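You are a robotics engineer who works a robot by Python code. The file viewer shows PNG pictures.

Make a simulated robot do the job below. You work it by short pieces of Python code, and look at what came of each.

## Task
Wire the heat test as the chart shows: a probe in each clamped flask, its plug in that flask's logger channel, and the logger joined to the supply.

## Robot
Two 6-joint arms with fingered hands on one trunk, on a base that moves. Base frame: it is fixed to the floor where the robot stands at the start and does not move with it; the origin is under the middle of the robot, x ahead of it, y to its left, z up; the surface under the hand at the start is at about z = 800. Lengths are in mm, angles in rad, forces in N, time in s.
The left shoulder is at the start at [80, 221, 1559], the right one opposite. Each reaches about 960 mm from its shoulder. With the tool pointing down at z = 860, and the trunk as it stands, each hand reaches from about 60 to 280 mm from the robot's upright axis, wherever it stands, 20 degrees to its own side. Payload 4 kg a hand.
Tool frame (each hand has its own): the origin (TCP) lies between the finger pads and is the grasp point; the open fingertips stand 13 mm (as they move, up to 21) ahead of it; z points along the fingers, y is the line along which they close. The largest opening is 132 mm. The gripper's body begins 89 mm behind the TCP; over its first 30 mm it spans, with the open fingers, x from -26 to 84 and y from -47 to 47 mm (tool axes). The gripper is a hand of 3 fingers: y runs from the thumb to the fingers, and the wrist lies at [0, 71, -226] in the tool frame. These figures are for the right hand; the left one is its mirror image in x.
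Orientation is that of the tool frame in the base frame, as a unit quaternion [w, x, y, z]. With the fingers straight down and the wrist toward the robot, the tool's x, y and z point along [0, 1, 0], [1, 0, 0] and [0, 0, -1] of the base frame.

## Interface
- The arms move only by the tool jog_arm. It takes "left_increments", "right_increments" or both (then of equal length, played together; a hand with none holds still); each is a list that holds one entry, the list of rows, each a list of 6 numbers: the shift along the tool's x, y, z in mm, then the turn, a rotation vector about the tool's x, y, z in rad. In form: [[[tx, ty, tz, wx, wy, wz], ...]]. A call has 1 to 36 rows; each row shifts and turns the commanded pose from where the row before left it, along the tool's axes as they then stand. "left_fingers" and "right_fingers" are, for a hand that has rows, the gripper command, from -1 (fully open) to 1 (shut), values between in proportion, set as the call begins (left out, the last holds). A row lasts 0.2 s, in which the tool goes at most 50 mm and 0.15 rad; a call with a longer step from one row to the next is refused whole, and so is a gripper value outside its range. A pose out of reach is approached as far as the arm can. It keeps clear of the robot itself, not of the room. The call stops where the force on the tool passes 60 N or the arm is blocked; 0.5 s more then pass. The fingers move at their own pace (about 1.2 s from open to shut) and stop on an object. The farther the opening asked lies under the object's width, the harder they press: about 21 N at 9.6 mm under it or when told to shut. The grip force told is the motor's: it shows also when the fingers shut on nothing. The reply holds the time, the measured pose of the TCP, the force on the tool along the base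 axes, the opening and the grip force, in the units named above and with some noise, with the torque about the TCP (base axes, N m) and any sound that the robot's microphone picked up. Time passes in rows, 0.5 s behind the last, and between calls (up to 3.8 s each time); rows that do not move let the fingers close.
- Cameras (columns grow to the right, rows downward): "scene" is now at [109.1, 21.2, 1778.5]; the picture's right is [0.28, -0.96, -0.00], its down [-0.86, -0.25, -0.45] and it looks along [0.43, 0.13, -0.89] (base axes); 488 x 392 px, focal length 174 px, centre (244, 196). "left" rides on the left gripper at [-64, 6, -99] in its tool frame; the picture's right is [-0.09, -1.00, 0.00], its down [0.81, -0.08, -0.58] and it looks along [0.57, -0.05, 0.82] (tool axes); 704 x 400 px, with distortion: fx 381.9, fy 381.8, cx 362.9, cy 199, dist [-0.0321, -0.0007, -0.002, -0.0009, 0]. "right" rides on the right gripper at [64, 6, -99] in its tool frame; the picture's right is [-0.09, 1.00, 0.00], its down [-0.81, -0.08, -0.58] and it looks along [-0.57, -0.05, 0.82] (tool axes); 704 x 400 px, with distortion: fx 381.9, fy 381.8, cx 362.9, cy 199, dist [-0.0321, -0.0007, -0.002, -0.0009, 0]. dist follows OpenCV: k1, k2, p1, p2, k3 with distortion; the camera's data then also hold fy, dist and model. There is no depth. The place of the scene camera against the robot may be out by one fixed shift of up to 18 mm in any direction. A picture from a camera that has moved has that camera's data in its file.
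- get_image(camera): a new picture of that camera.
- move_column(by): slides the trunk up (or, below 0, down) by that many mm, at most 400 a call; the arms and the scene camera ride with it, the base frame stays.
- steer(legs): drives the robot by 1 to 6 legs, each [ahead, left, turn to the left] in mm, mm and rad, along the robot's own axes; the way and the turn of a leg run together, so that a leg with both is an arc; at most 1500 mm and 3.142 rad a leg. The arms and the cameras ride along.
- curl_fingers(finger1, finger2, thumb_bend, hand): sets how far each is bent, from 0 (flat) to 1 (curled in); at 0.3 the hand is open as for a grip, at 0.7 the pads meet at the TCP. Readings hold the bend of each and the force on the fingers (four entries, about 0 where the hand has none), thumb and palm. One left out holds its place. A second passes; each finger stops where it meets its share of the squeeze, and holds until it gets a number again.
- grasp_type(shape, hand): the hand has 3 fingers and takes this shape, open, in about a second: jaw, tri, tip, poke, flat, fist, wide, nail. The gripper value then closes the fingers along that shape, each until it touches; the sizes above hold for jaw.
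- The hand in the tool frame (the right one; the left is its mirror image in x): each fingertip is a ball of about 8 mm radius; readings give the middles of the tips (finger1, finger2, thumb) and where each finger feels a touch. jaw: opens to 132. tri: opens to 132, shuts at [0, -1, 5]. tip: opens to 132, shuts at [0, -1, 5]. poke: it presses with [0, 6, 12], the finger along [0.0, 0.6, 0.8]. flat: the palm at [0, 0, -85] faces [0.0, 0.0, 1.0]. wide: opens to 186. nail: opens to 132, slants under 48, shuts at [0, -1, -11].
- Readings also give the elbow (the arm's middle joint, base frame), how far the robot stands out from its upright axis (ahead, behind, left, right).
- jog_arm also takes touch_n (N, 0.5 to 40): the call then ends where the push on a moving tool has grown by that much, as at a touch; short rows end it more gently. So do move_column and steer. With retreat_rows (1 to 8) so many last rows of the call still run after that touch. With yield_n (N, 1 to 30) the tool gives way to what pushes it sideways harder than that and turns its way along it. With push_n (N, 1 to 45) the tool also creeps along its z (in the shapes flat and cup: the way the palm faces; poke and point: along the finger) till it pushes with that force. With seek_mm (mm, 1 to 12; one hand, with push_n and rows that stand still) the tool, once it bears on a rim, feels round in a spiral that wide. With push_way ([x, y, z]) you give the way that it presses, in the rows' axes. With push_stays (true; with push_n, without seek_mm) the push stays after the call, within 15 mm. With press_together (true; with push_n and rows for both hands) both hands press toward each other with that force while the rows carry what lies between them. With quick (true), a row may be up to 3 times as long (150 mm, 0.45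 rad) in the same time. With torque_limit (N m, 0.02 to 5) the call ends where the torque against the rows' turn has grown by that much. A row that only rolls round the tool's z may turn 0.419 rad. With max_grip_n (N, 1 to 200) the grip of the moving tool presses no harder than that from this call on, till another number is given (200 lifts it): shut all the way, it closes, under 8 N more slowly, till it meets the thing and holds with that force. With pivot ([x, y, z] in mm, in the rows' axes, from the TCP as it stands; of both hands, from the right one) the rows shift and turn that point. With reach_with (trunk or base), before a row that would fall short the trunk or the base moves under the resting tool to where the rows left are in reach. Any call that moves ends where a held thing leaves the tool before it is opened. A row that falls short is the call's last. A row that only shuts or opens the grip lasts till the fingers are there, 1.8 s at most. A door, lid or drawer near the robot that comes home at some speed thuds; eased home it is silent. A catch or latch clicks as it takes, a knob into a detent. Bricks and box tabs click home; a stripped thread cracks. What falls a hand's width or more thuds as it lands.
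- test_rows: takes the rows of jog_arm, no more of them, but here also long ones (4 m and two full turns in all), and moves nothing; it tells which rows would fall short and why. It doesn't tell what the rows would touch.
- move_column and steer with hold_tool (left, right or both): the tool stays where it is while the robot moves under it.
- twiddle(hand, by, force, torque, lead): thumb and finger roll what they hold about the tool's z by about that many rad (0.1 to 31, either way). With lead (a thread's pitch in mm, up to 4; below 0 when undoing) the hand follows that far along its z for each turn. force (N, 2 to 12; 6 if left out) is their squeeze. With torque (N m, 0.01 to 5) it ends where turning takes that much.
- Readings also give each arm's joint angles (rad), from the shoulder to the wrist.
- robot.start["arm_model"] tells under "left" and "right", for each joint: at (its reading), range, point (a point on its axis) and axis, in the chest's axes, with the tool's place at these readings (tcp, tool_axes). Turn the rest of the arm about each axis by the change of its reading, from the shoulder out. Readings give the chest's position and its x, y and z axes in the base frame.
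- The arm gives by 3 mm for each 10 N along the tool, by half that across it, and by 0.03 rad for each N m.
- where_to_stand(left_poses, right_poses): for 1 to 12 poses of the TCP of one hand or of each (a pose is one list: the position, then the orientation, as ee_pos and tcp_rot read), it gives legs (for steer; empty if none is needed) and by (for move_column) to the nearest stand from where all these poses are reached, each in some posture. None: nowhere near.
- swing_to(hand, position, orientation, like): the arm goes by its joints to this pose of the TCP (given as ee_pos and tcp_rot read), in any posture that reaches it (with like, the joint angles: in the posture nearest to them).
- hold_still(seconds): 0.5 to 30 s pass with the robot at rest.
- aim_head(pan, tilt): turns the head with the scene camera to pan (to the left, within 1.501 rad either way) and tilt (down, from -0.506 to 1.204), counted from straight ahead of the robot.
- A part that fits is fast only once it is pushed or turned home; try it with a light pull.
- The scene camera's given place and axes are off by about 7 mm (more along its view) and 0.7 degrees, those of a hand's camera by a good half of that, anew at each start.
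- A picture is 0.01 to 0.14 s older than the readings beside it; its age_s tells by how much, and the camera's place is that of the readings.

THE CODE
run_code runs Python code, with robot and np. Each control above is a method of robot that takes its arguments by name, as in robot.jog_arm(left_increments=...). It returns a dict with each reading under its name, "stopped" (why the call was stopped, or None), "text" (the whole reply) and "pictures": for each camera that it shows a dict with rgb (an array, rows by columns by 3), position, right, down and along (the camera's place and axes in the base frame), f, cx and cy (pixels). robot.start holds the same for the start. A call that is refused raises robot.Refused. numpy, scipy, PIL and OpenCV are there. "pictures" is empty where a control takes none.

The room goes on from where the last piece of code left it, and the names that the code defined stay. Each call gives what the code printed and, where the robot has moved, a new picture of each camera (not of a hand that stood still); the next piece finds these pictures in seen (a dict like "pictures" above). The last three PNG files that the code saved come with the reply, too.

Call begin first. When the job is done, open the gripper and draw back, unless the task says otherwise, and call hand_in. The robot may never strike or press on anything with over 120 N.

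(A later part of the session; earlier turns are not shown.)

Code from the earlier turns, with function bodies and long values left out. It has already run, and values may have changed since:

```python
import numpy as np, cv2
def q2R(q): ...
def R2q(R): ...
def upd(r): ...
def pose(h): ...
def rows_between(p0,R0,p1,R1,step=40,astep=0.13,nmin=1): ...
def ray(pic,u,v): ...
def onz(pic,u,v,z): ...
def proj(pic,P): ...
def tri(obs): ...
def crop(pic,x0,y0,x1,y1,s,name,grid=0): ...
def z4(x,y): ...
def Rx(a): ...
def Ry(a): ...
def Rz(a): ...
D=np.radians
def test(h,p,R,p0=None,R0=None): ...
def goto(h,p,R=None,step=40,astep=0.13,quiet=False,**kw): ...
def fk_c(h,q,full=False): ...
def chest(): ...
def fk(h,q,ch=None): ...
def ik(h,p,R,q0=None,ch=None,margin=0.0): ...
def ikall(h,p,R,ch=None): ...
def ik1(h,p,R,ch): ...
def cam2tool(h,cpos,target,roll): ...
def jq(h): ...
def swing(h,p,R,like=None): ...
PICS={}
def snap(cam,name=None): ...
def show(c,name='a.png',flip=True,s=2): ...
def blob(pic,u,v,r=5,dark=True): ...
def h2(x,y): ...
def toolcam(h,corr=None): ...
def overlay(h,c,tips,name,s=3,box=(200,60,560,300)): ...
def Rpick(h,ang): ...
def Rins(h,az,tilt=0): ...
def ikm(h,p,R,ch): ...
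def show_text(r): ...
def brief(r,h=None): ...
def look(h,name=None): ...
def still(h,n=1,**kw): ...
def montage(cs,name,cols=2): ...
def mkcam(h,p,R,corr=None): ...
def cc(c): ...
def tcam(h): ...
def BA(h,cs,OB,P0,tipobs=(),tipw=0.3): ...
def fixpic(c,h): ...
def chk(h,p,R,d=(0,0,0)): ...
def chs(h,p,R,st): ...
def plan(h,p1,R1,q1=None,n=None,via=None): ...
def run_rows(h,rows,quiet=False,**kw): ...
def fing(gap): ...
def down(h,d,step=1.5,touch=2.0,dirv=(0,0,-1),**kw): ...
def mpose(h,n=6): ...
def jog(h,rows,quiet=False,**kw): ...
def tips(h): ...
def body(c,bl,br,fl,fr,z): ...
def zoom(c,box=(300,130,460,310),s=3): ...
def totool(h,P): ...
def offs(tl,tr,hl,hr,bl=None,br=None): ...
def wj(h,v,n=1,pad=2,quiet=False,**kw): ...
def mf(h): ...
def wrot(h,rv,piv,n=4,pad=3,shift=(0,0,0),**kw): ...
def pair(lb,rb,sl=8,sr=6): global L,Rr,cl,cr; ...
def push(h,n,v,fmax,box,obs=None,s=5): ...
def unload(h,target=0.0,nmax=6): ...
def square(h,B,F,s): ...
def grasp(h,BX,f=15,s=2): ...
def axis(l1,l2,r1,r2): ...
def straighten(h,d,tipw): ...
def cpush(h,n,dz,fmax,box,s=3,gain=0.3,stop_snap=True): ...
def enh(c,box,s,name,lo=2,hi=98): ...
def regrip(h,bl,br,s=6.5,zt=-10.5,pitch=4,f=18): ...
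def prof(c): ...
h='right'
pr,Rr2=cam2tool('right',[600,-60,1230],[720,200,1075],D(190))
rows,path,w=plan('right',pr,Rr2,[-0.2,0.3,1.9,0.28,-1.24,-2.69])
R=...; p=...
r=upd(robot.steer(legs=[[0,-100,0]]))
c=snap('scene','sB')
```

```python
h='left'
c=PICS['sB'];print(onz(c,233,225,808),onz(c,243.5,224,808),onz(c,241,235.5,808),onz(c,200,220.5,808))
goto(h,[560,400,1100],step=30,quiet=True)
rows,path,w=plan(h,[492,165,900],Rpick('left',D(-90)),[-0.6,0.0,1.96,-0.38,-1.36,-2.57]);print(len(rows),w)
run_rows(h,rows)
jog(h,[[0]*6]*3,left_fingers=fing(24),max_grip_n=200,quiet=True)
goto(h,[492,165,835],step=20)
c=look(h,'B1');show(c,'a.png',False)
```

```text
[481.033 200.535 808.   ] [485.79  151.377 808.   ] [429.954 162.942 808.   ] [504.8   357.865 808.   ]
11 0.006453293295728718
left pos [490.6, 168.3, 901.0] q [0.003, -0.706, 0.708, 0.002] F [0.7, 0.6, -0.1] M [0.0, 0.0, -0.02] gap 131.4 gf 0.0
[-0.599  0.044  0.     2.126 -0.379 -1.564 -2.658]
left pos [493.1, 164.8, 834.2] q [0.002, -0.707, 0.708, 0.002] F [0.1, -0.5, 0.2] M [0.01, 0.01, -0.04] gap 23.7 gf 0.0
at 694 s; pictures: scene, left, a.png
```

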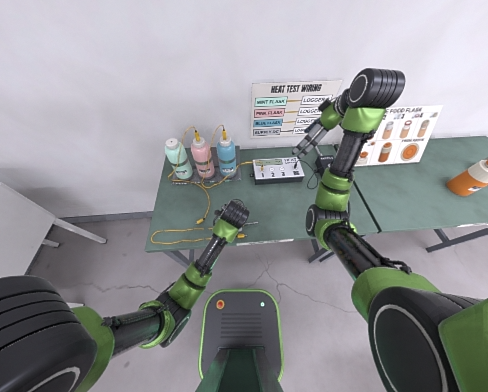

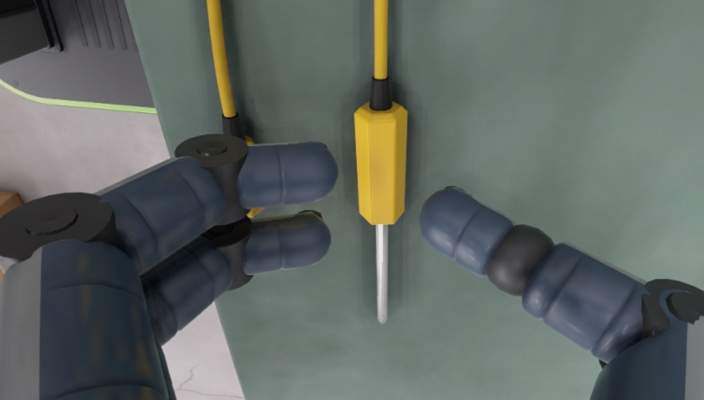

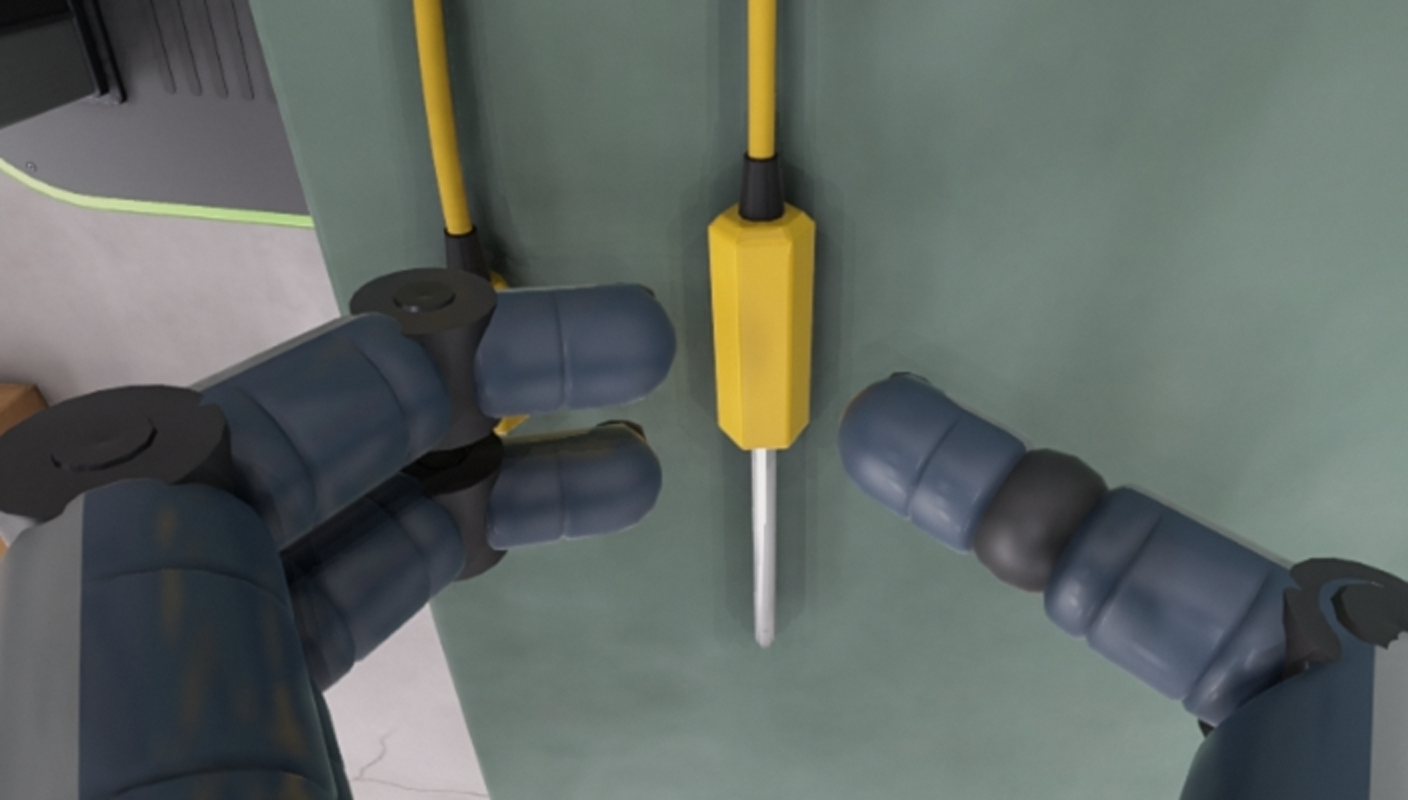

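```python
cB=cc(c)
B,F=body(cB,(354.5,113),(407.5,111),(359,213),(404,212),808)
print('tip',onz(cB,382,322,808),'plug boot',onz(cB,230,116,808))
goto(h,[493,98,825],step=20)
c=look(h,'B2');show(c,'a.png',False)
```

```text
back [496.727 176.147 808.   ] front [501.898 133.83  808.   ] len 42.6 w 18.0 18.2 ang -83.0
tip [510.404  64.624 808.   ] plug boot [445.323 170.123 808.   ]
left pos [493.7, 97.3, 825.6] q [0.003, -0.707, 0.708, 0.001] F [-0.6, 0.3, 0.4] M [0.02, 0.05, 0.02] gap 23.7 gf 0.1
at 696 s; pictures: scene, left, a.png
```

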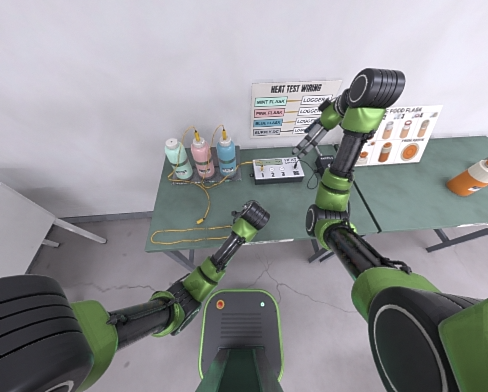

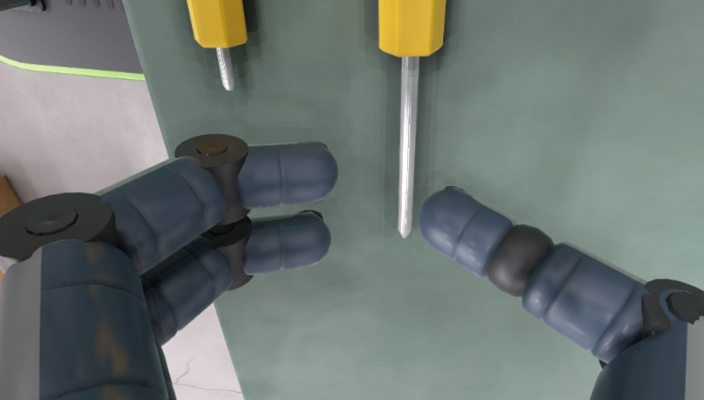

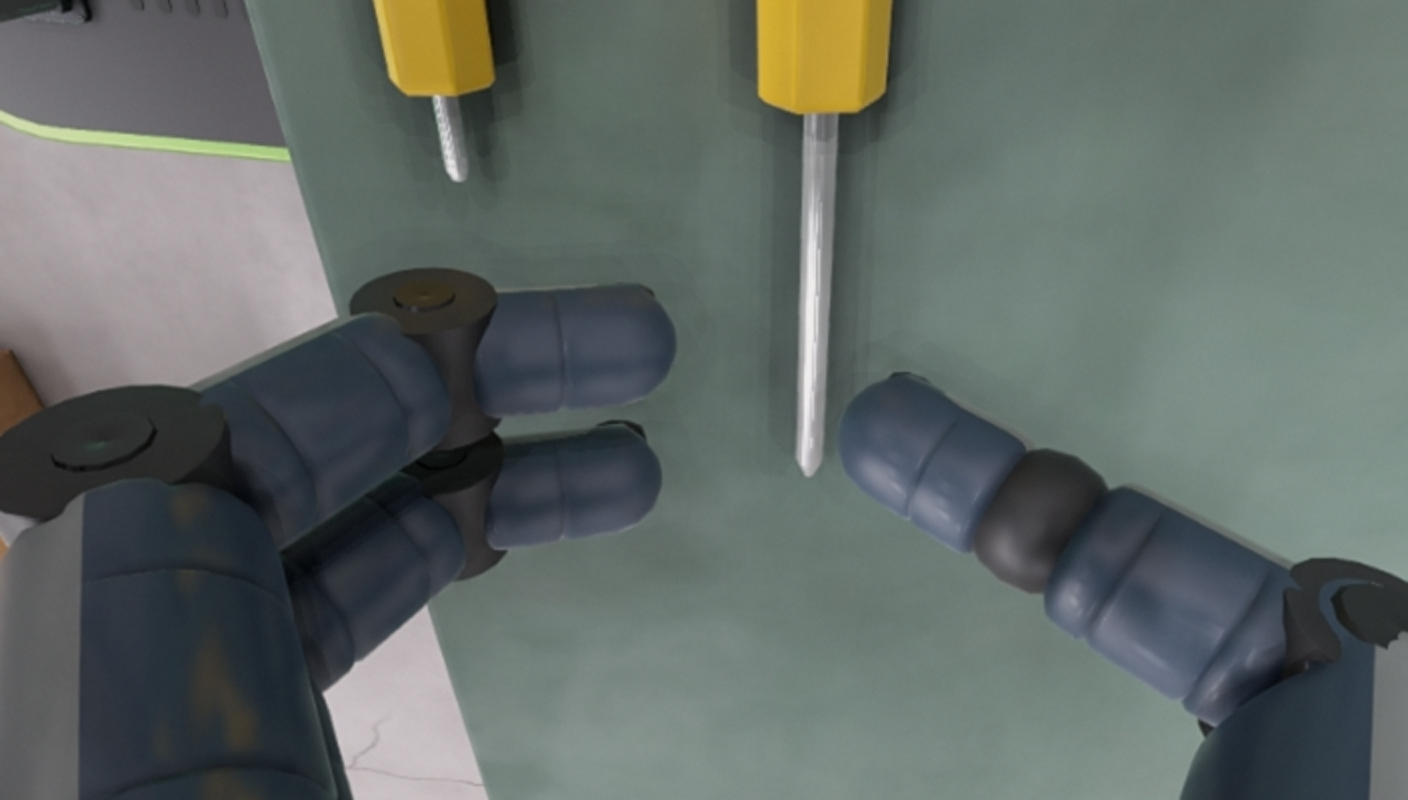

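```python
cB=cc(c);print('pin tip',onz(cB,229,90,808),'needle',onz(cB,410,57,808),onz(cB,404,237,808))
goto(h,[506.5,96,822],Rpick('left',D(-83)),step=20,quiet=True)
jog(h,[[0]*6]*2,left_fingers=fing(16),quiet=True)
down(h,28,step=1.2,touch=2.5)
jog(h,[[0,0,-1.0,0,0,0]]+[[0]*6]*4,left_fingers=1,max_grip_n=6);tips(h);c1=look(h)
wj(h,[70,0,1.5],7,pad=2);tips(h);c2=look(h)
montage([c1,c2],'a.png',2)
```

```text
pin tip [449.415 117.118 808.   ] needle [503.104 131.845 808.   ] [511.861  63.649 808.   ]
left pos [505.6, 96.7, 799.0] q [0.002, 0.749, -0.662, 0.001] F [-0.8, 0.1, -0.1] M [0.04, 0.0, -0.01] gap 16.5 gf 0.0
STOPPED stopped in row 23 (left hand): the force on the tool changed by as much as was asked; the commanded pose now lies on the row's line, as far along as the tool got
stopped in row 23 (left hand): the force on the tool changed by as much as was asked; the commanded pose now lies on the row's line, as far along as the tool got
left pos [505.3, 96.8, 800.2] q [0.002, 0.749, -0.662, 0.001] F [1.0, -1.1, 0.2] M [-0.02, 0.0, -0.02] gap 0.8 gf 5.5
tips [[-11.3, 8.9, -11.1], [12.4, 7.5, -11.2], [0.0, -8.4, -11.2]] ff [2.2, 2.3, 0.0, 0.0, 4.4, 0.0] gap 0.8 gf 5.5 ['left_touch: [[-12.3, 3.4, -9.8], [10.8, 2.5, -9.6], [-0.4, -1.6, -9.5]]']
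left pos [574.9, 97.1, 801.0] q [0.002, 0.749, -0.662, 0.001] F [0.2, 0.4, -0.4] M [0.05, -0.01, 0.0] gap 0.9 gf 6.4
tips [[-11.3, 8.9, -11.1], [12.4, 7.5, -11.2], [0.0, -8.4, -11.2]] ff [2.4, 2.2, 0.0, 0.1, 4.4, 0.0] gap 0.9 gf 6.4 ['left_touch: [[-11.5, 2.9, -10.8], [11.9, 2.1, -10.0], [-0.5, -3.0, -9.5]]']
at 707 s; pictures: scene, left, a.png
```

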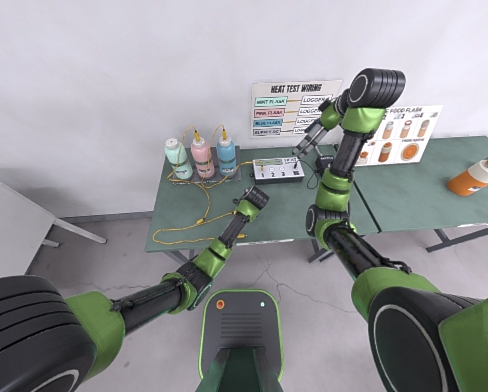

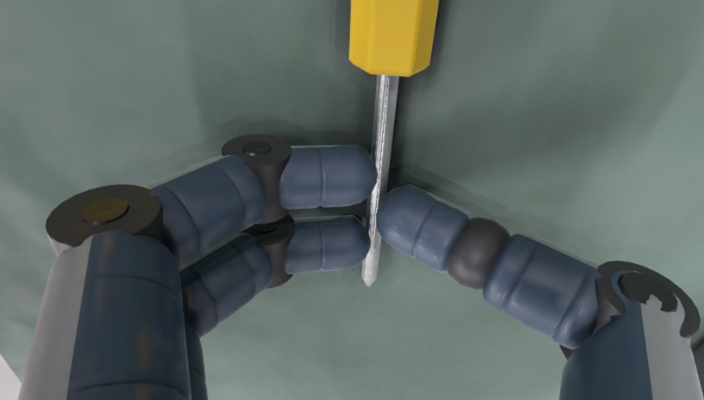

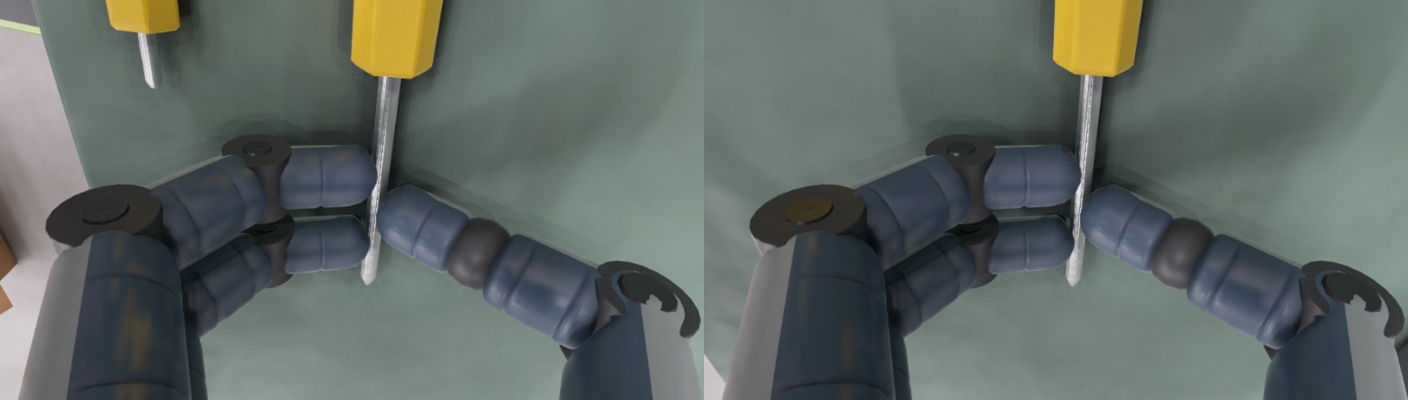

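```python
jog(h,[[0,0,1,0,0,0]]+[[0]*6]*3,left_fingers=fing(24),max_grip_n=200,quiet=True)
jog(h,[[0,0,-12,0,0,0]]*2+[[-21,0,0,0,0,0]]*3+[[0]*6]*2)
c=look(h,'B3');crop(c,300,60,460,380,4,'a.png',10)
```

```text
left pos [567.3, 158.4, 823.1] q [0.003, 0.75, -0.662, 0.003] F [0.5, 0.7, 0.7] M [-0.02, 0.01, 0.0] gap 23.4 gf 0.1
at 711 s; pictures: scene, left, a.png
```

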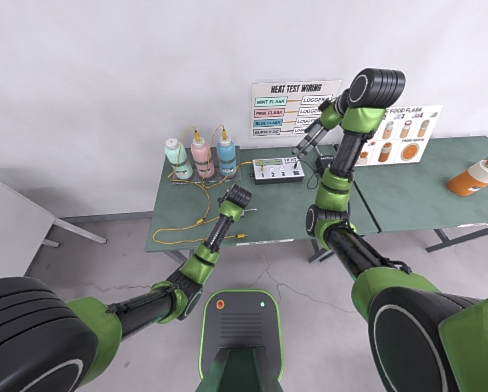

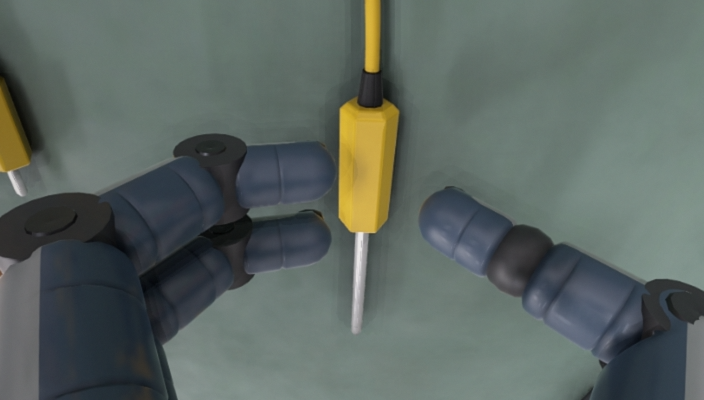

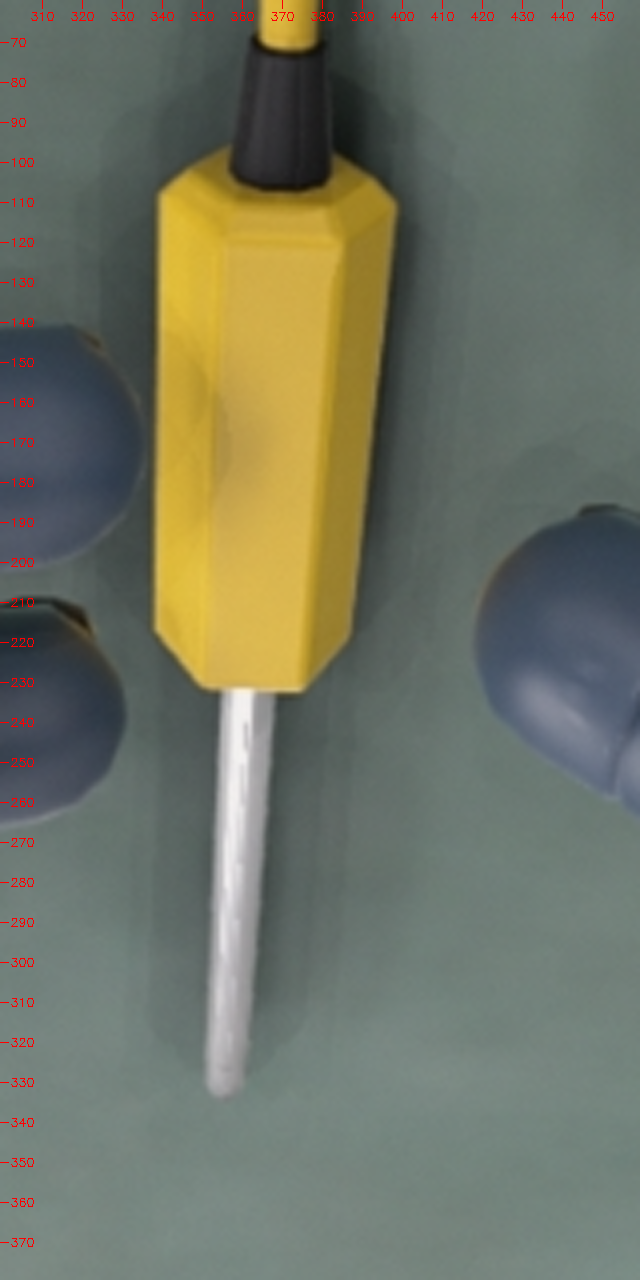

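```python
B,F=body(cc(c),(339,109),(399,111.5),(338,217),(387.5,218),808)
d=(F-B)/np.linalg.norm(F-B);g=B+15*d;ang=np.arctan2(d[1],d[0])
goto(h,[g[0],g[1],822],Rpick(h,ang),step=10,quiet=True)
down(h,28,step=1.2,touch=2.5)
c=look(h,'B4');crop(c,300,90,460,390,4,'a.png',10)
```

```text
back [564.892 176.573 808.   ] front [571.937 135.437 808.   ] len 41.7 w 18.4 18.3 ang -80.3
left pos [568.6, 163.1, 798.1] q [-0.002, 0.764, -0.646, -0.001] F [-0.3, -1.2, 0.8] M [-0.01, -0.02, 0.01] gap 24.3 gf 0.0
STOPPED stopped in row 23 (left hand): the force on the tool changed by as much as was asked; the commanded pose now lies on the row's line, as far along as the tool got
stopped in row 23 (left hand): the force on the tool changed by as much as was asked; the commanded pose now lies on the row's line, as far along as the tool got
at 716 s; pictures: scene, left, a.png
```

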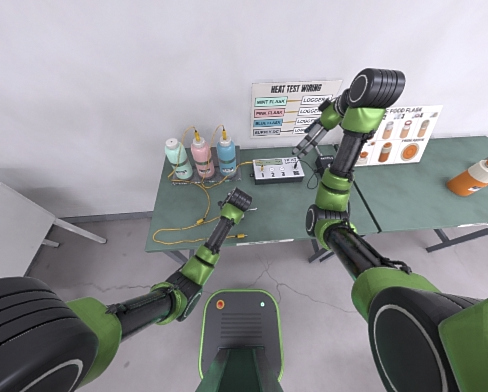

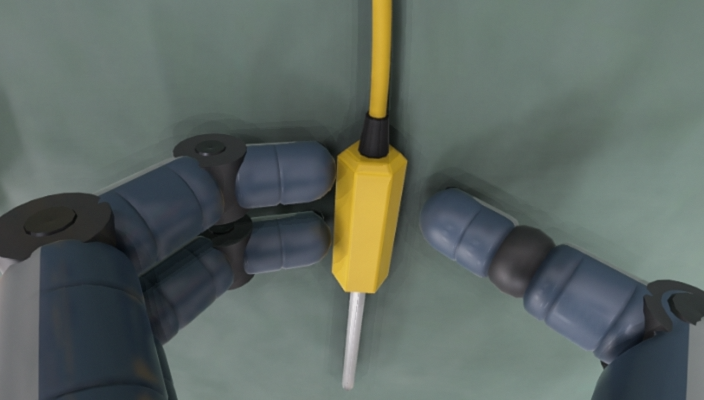

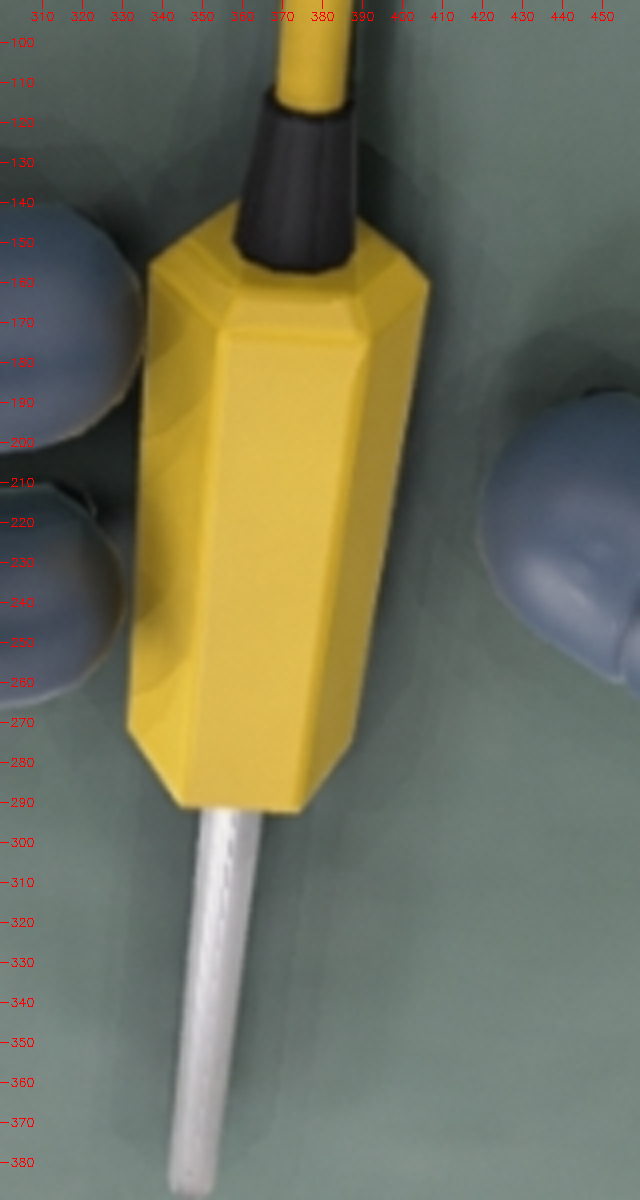

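```python
B,F=body(tcam(h),(336.5,156.5),(407,160),(331,271),(387.5,274.5),-9.3)
square(h,B,F,16.5)
grasp(h,(300,90,460,390),f=8)
```

```text
back [-15.282   2.731  -9.3  ] front [26.892  2.314 -9.3  ] len 42.2 w 18.3 18.3 ang -0.6
shift [1.217 2.568] turn -0.5659463097047479
left pos [565.8, 161.6, 798.0] q [0.0, 0.767, -0.642, -0.001] F [0.1, -0.7, 1.5] M [-0.05, -0.04, 0.01] gap 15.3 gf 4.6
tips [[-11.2, 14.3, -10.4], [11.7, 13.9, -10.7], [0.5, -17.6, -13.6]] ff [2.2, 1.7, 0.0, 0.0, 5.1, 0.0] gap 15.3 gf 4.6 ['left_touch: [[-11.1, 7.9, -10.7], [10.3, 7.7, -10.5], [0.7, -11.0, -8.1]]']
tips [[-11.2, 14.3, -10.4], [11.7, 13.9, -10.7], [0.6, -16.4, -13.5]] ff [1.5, 1.2, 0.0, 0.0, 2.6, 0.1] gap 14.3 gf 4.9 ['left_touch: [[-11.7, 6.6, -9.4], [11.7, 6.8, -10.4], [0.1, -8.0, -9.5]]']
left pos [566.2, 161.5, 803.8] q [0.001, 0.767, -0.642, -0.002] F [0.1, 0.9, 0.6] M [0.0, 0.02, 0.0] gap 13.6 gf 7.9
tips [[-11.2, 14.3, -10.4], [12.4, 12.7, -10.8], [-0.5, -15.4, -13.5]] ff [2.7, 2.8, 0.0, 0.0, 5.5, 0.0] gap 13.6 gf 7.9 ['left_touch: [[-12.6, 7.6, -10.4], [11.0, 7.7, -10.2], [0.0, -8.9, -10.4]]']
at 722 s; pictures: scene, left, a.png
```

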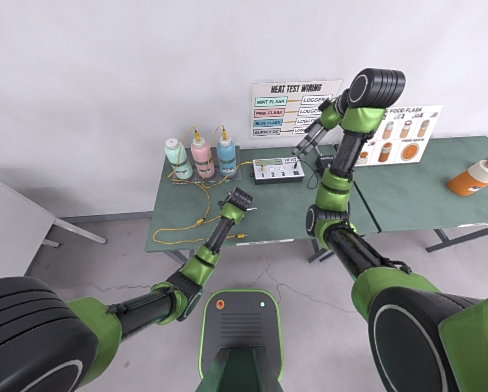

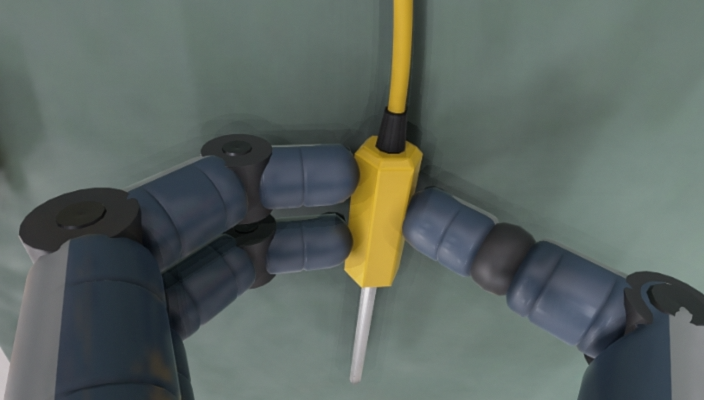

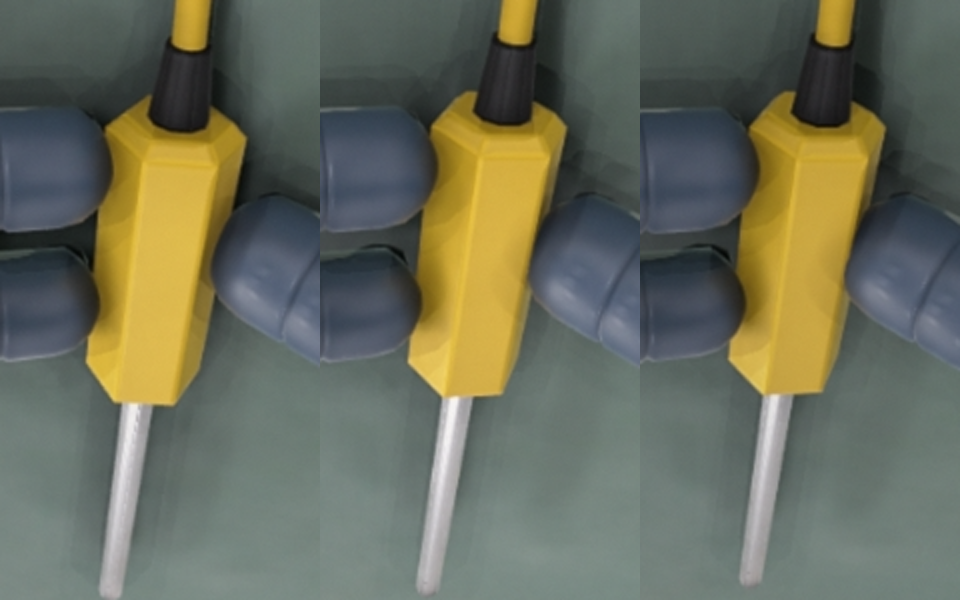

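```python
tipT=np.array([97,0,-7.])
for by in (151,230,300):
  for az in (0,-15,-25):
    R=Rins('left',D(az))
    for z in (1060,967):
        p=np.array([805,456,z])-R@tipT+[0,151-by,0]
        q,e=ik('left',p,R,np.array([0.3,0.44,0,1.64,1.27,-1.08,0.58]));print(by,az,z,q.round(2),round(e,1))
  for cam in ([690,190,1200],[700,200,1230]):
    pr,Rr2=cam2tool('right',cam,[803,453,1075],D(170));print('obs',by,pr.round(0),ik('right',pr+[0,151-by,0],Rr2,np.array([-0.2,0.69,0,1.17,0.28,-1.24,-2.69])))
```

```text
151 0 1060 [ 0.33  0.4   0.    1.73  1.26 -1.11  0.63] 0.0
151 0 967 [ 0.33  0.32  0.    1.56  1.39 -1.05  0.36] 0.0
151 -15 1060 [ 0.41  0.5   0.    1.55  1.47 -1.39  0.5 ] 0.0
151 -15 967 [ 0.41  0.44  0.    1.38  1.52 -1.37  0.25] 0.0
151 -25 1060 [ 0.44  0.6   0.    1.39  1.57 -1.57  0.42] 0.0
151 -25 967 [ 0.44  0.54  0.    1.21  1.57 -1.57  0.18] 0.0
obs 151 [ 733.  288. 1149.] (array([-0.528,  0.788,  0.   ,  1.595, -0.269, -1.386, -2.316]), 0.0030148849666687618)
obs 151 [ 739.  293. 1168.] (array([-0.546,  0.892,  0.   ,  1.491, -0.301, -1.453, -2.384]), 0.003033383613271073)
230 0 1060 [ 0.17  0.35  0.    1.8   1.13 -0.99  0.71] 0.0
230 0 967 [ 0.17  0.27  0.    1.63  1.3  -0.91  0.42] 0.0
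230 -15 1060 [ 0.27  0.44  0.    1.66  1.39 -1.27  0.56] 0.0
230 -15 967 [ 0.27  0.37  0.    1.49  1.47 -1.23  0.3 ] 0.0
230 -25 1060 [ 0.31  0.52  0.    1.52  1.51 -1.45  0.48] 0.0
230 -25 967 [ 0.31  0.46  0.    1.35  1.54 -1.44  0.24] 0.0
obs 230 [ 733.  288. 1149.] (array([-0.396,  0.72 ,  0.   ,  1.741, -0.154, -1.443, -2.418]), 0.0030148849666419507)
obs 230 [ 739.  293. 1168.] (array([-0.42 ,  0.82 ,  0.   ,  1.652, -0.197, -1.518, -2.486]), 0.003033383613260471)
300 0 1060 [ 0.02  0.34  0.    1.82  1.   -0.89  0.79] 0.0
300 0 967 [ 0.02  0.25  0.    1.65  1.21 -0.78  0.49] 0.0
300 -15 1060 [ 0.13  0.41  0.    1.71  1.3  -1.16  0.6 ] 0.0
300 -15 967 [ 0.13  0.33  0.    1.54  1.41 -1.11  0.34] 0.0
300 -25 1060 [ 0.18  0.48  0.    1.59  1.44 -1.34  0.52] 0.0
300 -25 967 [ 0.18  0.41  0.    1.42  1.5  -1.32  0.27] 0.0
obs 300 [ 733.  288. 1149.] (array([-0.265,  0.679,  0.   ,  1.829, -0.041, -1.481, -2.502]), 0.003014884966647358)
obs 300 [ 739.  293. 1168.] (array([-0.296,  0.776,  0.   ,  1.751, -0.096, -1.562, -2.568]), 0.0030333836132573028)
at 722 s; pictures: none, as the robot has not moved
```

```python
goto(h,[560,200,900],step=20,quiet=True)
goto(h,[560,330,1060],step=25);tips(h)
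c=snap('scene');crop(c,130,110,350,270,6,'a.png',20)
rows,path,w=plan(h,[640,500,1190],Rins('left',D(-20)),[0.4,0.3,1.9,1.4,-1.5,0.8]);print(len(rows),w)
for p,R,q in path[::4]: print(p.round(0),(p+R@tipT).round(0),(p+R@np.array([0,71,-226])).round(0),q.round(2))
```

```text
left pos [560.7, 327.3, 1060.3] q [0.001, 0.767, -0.642, -0.002] F [0.0, 0.5, -0.2] M [0.0, -0.02, 0.0] gap 13.2 gf 7.7
tips [[-11.7, 12.5, -11.1], [12.4, 12.7, -10.8], [-0.5, -15.4, -13.5]] ff [2.4, 2.7, 0.1, 0.0, 5.2, 0.0] gap 13.2 gf 7.7 ['left_touch: [[-11.9, 8.1, -9.4], [12.3, 6.8, -9.3], [-0.1, -8.3, -10.0]]']
41 0.007650921479208861
[ 561.  327. 1060.] [ 578.  232. 1067.] [ 492.  315. 1287.] [-0.14  0.39  0.    2.25 -0.22 -1.96 -2.97]
[ 568.  344. 1073.] [ 604.  261. 1108.] [ 496.  388. 1294.] [ 0.05  0.4   0.    2.25  0.04 -1.99 -2.67]
[ 576.  361. 1086.] [ 628.  302. 1142.] [ 496.  457. 1287.] [ 0.23  0.4   0.    2.22  0.29 -1.98 -2.36]
[ 584.  378. 1098.] [ 650.  351. 1165.] [ 492.  516. 1267.] [ 0.38  0.38  0.    2.16  0.51 -1.95 -2.04]
[ 592.  395. 1111.] [ 666.  404. 1173.] [ 484.  561. 1240.] [ 0.49  0.35  0.    2.1   0.7  -1.92 -1.72]
[ 599.  412. 1124.] [ 676.  453. 1166.] [ 474.  592. 1212.] [ 0.56  0.31  0.    2.06  0.86 -1.9  -1.39]
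[ 607.  428. 1136.] [ 679.  492. 1147.] [ 462.  608. 1188.] [ 0.61  0.27  0.    2.03  1.02 -1.88 -1.03]
[ 615.  445. 1149.] [ 676.  517. 1123.] [ 452.  615. 1174.] [ 0.64  0.24  0.    2.03  1.17 -1.86 -0.64]
[ 623.  462. 1162.] [ 666.  525. 1101.] [ 445.  619. 1170.] [ 0.66  0.22  0.    2.03  1.33 -1.83 -0.22]
[ 630.  479. 1174.] [ 653.  519. 1089.] [ 444.  625. 1176.] [ 0.67  0.24  0.    2.03  1.49 -1.78  0.21]
[ 638.  496. 1187.] [ 637.  506. 1090.] [ 449.  639. 1187.] [ 0.69  0.29  0.    2.    1.64 -1.71  0.63]
at 726 s; pictures: scene, left, a.png
```

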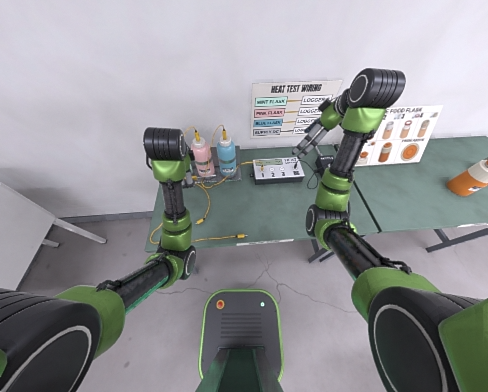

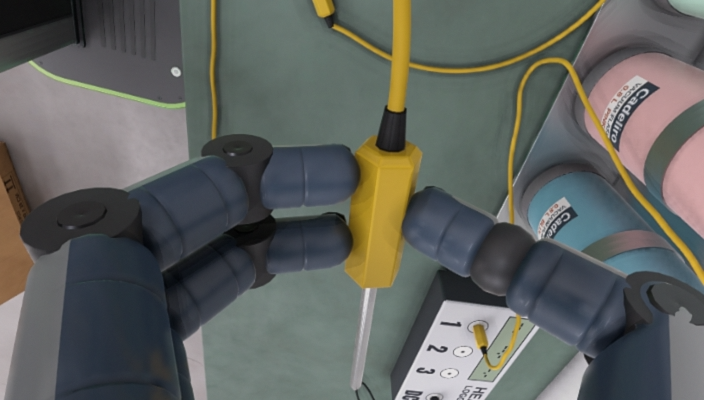

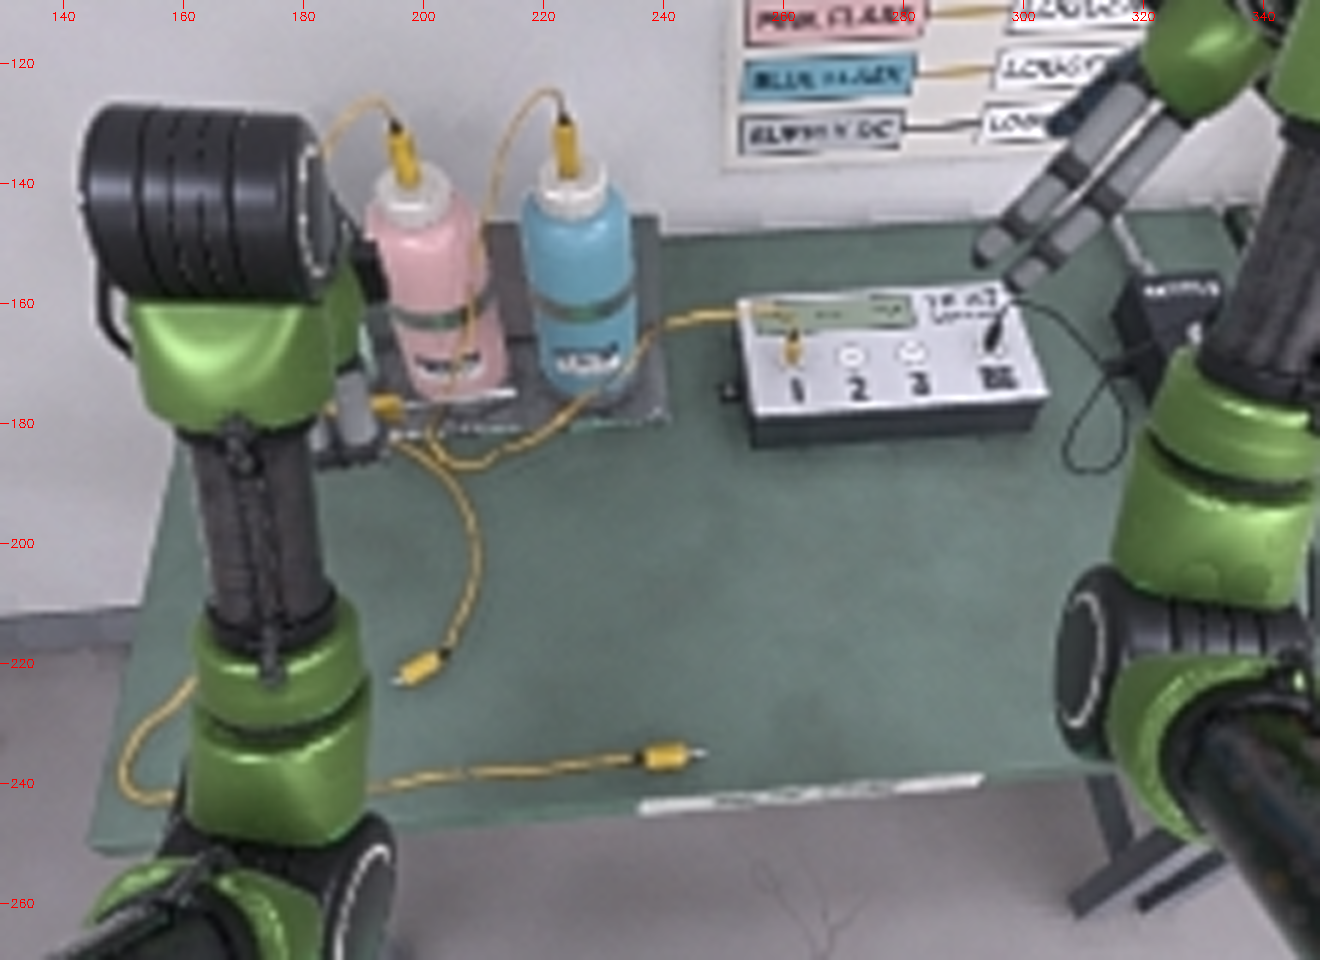

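```python
run_rows(h,rows);tips(h)
Rl_=Rins('left',D(-20));pt=np.array([804,455,1068.])-Rl_@tipT
p0,R0=pose('left');rl=rows_between(p0,R0,pt,Rl_,16,0.1)
pr,Rr2=cam2tool('right',[690,190,1215],[803,453,1075],D(170))
rr,path,w=plan('right',pr,Rr2,[-0.528,0.788,1.595,-0.269,-1.386,-2.316]);print(pr,w,len(rr))
n=max(len(rr),len(rl));rr=[list(map(float,x)) for x in rr]+[[0.]*6]*(n-len(rr));rl=[list(map(float,x)) for x in rl]+[[0.]*6]*(n-len(rl))
r=upd(robot.jog_arm(left_increments=[rl],right_increments=[rr]));brief(r,'right');brief(r,'left');tips(h)
cl=look('left');cr=look('right');L,Rr=cc(cl),cc(cr)
show(cl,'l.png',False);show(cr,'r.png',False)
print(proj(L,[804,455,1038]),proj(Rr,[804,455,1038]))
```

```text
left pos [638.1, 501.2, 1190.2] q [0.696, 0.121, 0.698, -0.12] F [-0.4, 0.0, -0.8] M [0.05, 0.04, -0.01] gap 9.7 gf 7.9
[ 0.703  0.291  0.     2.016  1.682 -1.696  0.738]
tips [[-11.9, 11.4, -11.0], [12.0, 12.5, -10.7], [-0.1, -13.2, -12.0]] ff [3.2, 3.3, 0.1, 0.0, 6.4, 0.0] gap 9.7 gf 7.9 ['left_touch: [[-13.6, 7.4, -4.0], [15.2, 7.2, -3.7], [0.2, -8.1, -9.5]]']
[ 732.432  285.807 1159.397] 0.0030054054233029873 12
right pos [731.6, 286.0, 1159.2] q [0.248, -0.613, 0.747, 0.07] F [-0.1, -0.5, 0.2] M [0.02, -0.01, -0.01] gap 131.0 gf 0.0
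left pos [811.0, 450.4, 1165.0] q [0.697, 0.126, 0.695, -0.124] F [-0.1, -0.2, -0.1] M [-0.01, 0.02, 0.0] gap 9.8 gf 8.3
tips [[-11.9, 11.4, -11.0], [12.0, 12.5, -10.7], [-0.1, -13.2, -12.0]] ff [3.0, 3.3, 0.0, 0.0, 6.3, 0.0] gap 9.8 gf 8.3 ['left_touch: [[-14.3, 7.8, -4.2], [14.5, 7.1, -3.7], [0.0, -8.2, -9.2]]']
[339.224 414.755] [363.397 157.584]
at 740 s; pictures: scene, right, left, l.png, r.png
```

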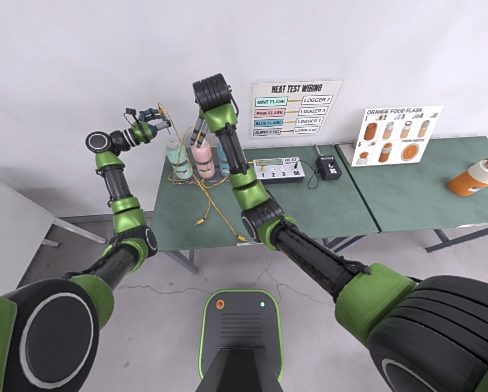

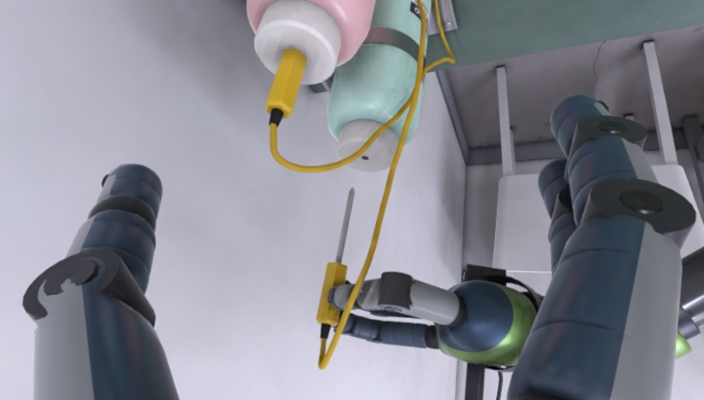

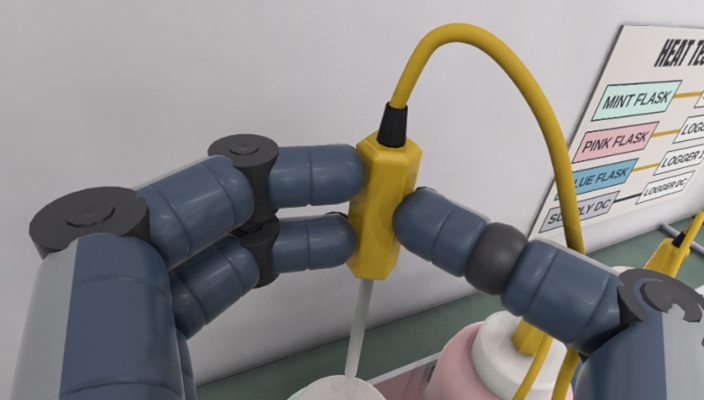

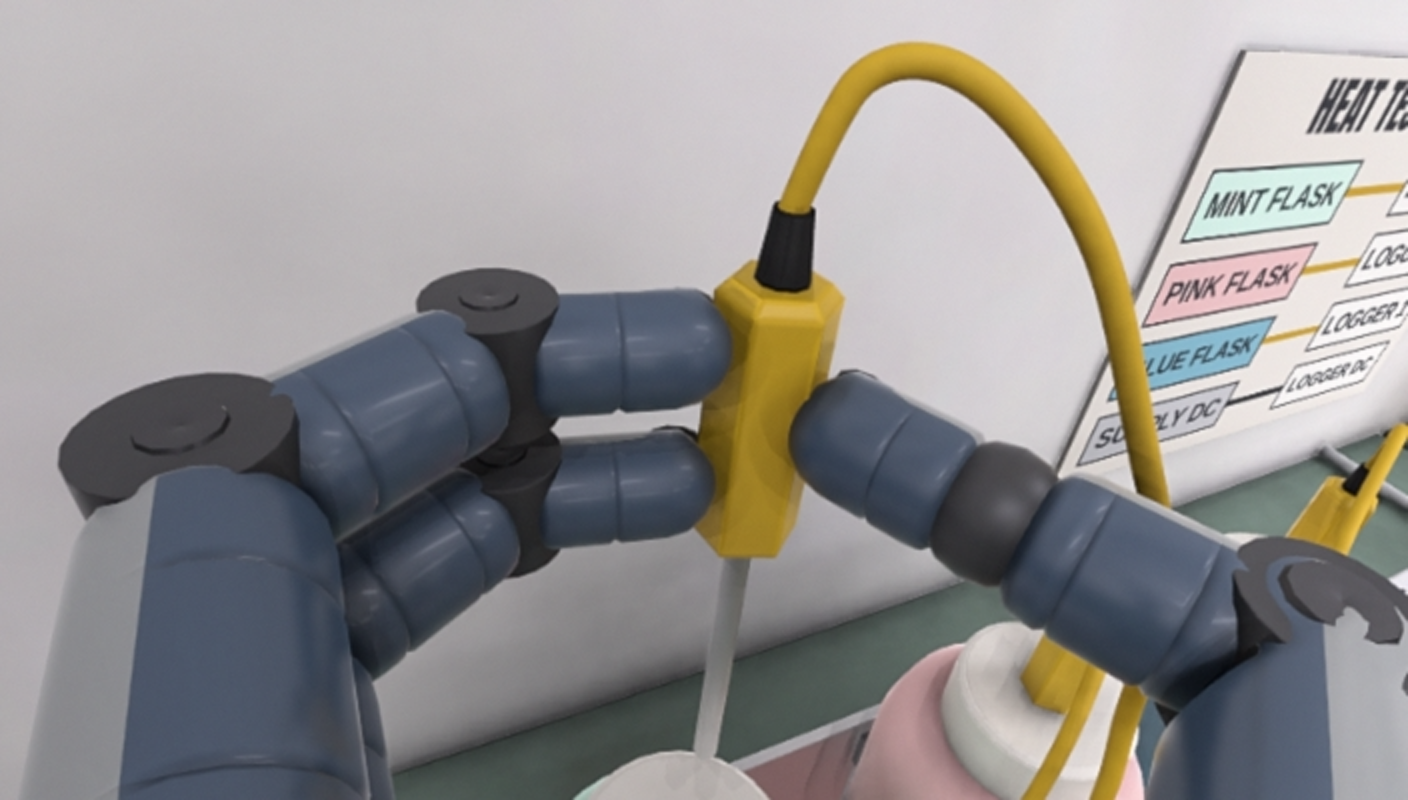

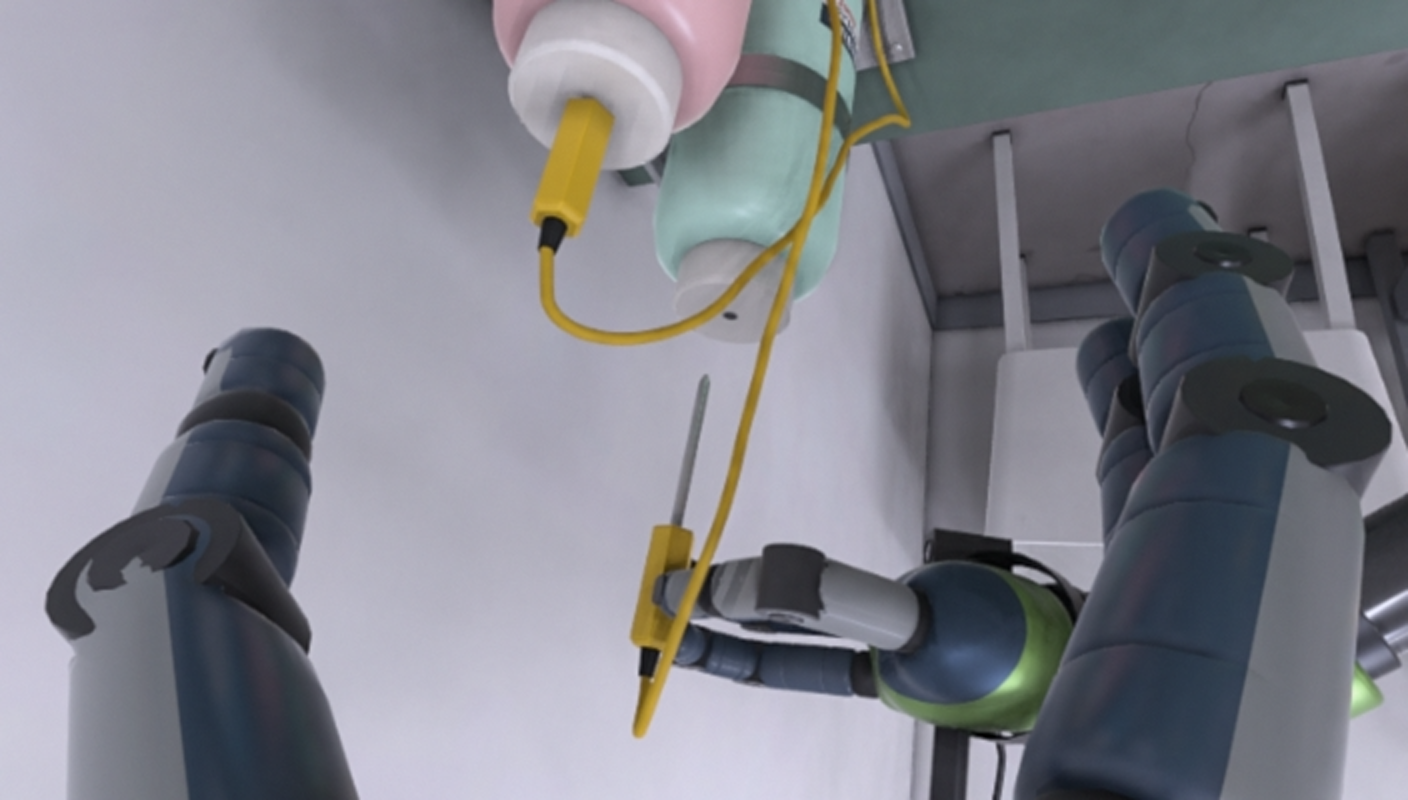

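```python
c=snap('scene');crop(c,170,170,290,260,10,'a.png',10)
crop(cr,320,140,400,275,7,'r.png',10);crop(cl,320,265,400,400,7,'l.png',10)
```

```text
at 740 s; pictures: a.png, r.png, l.png
```

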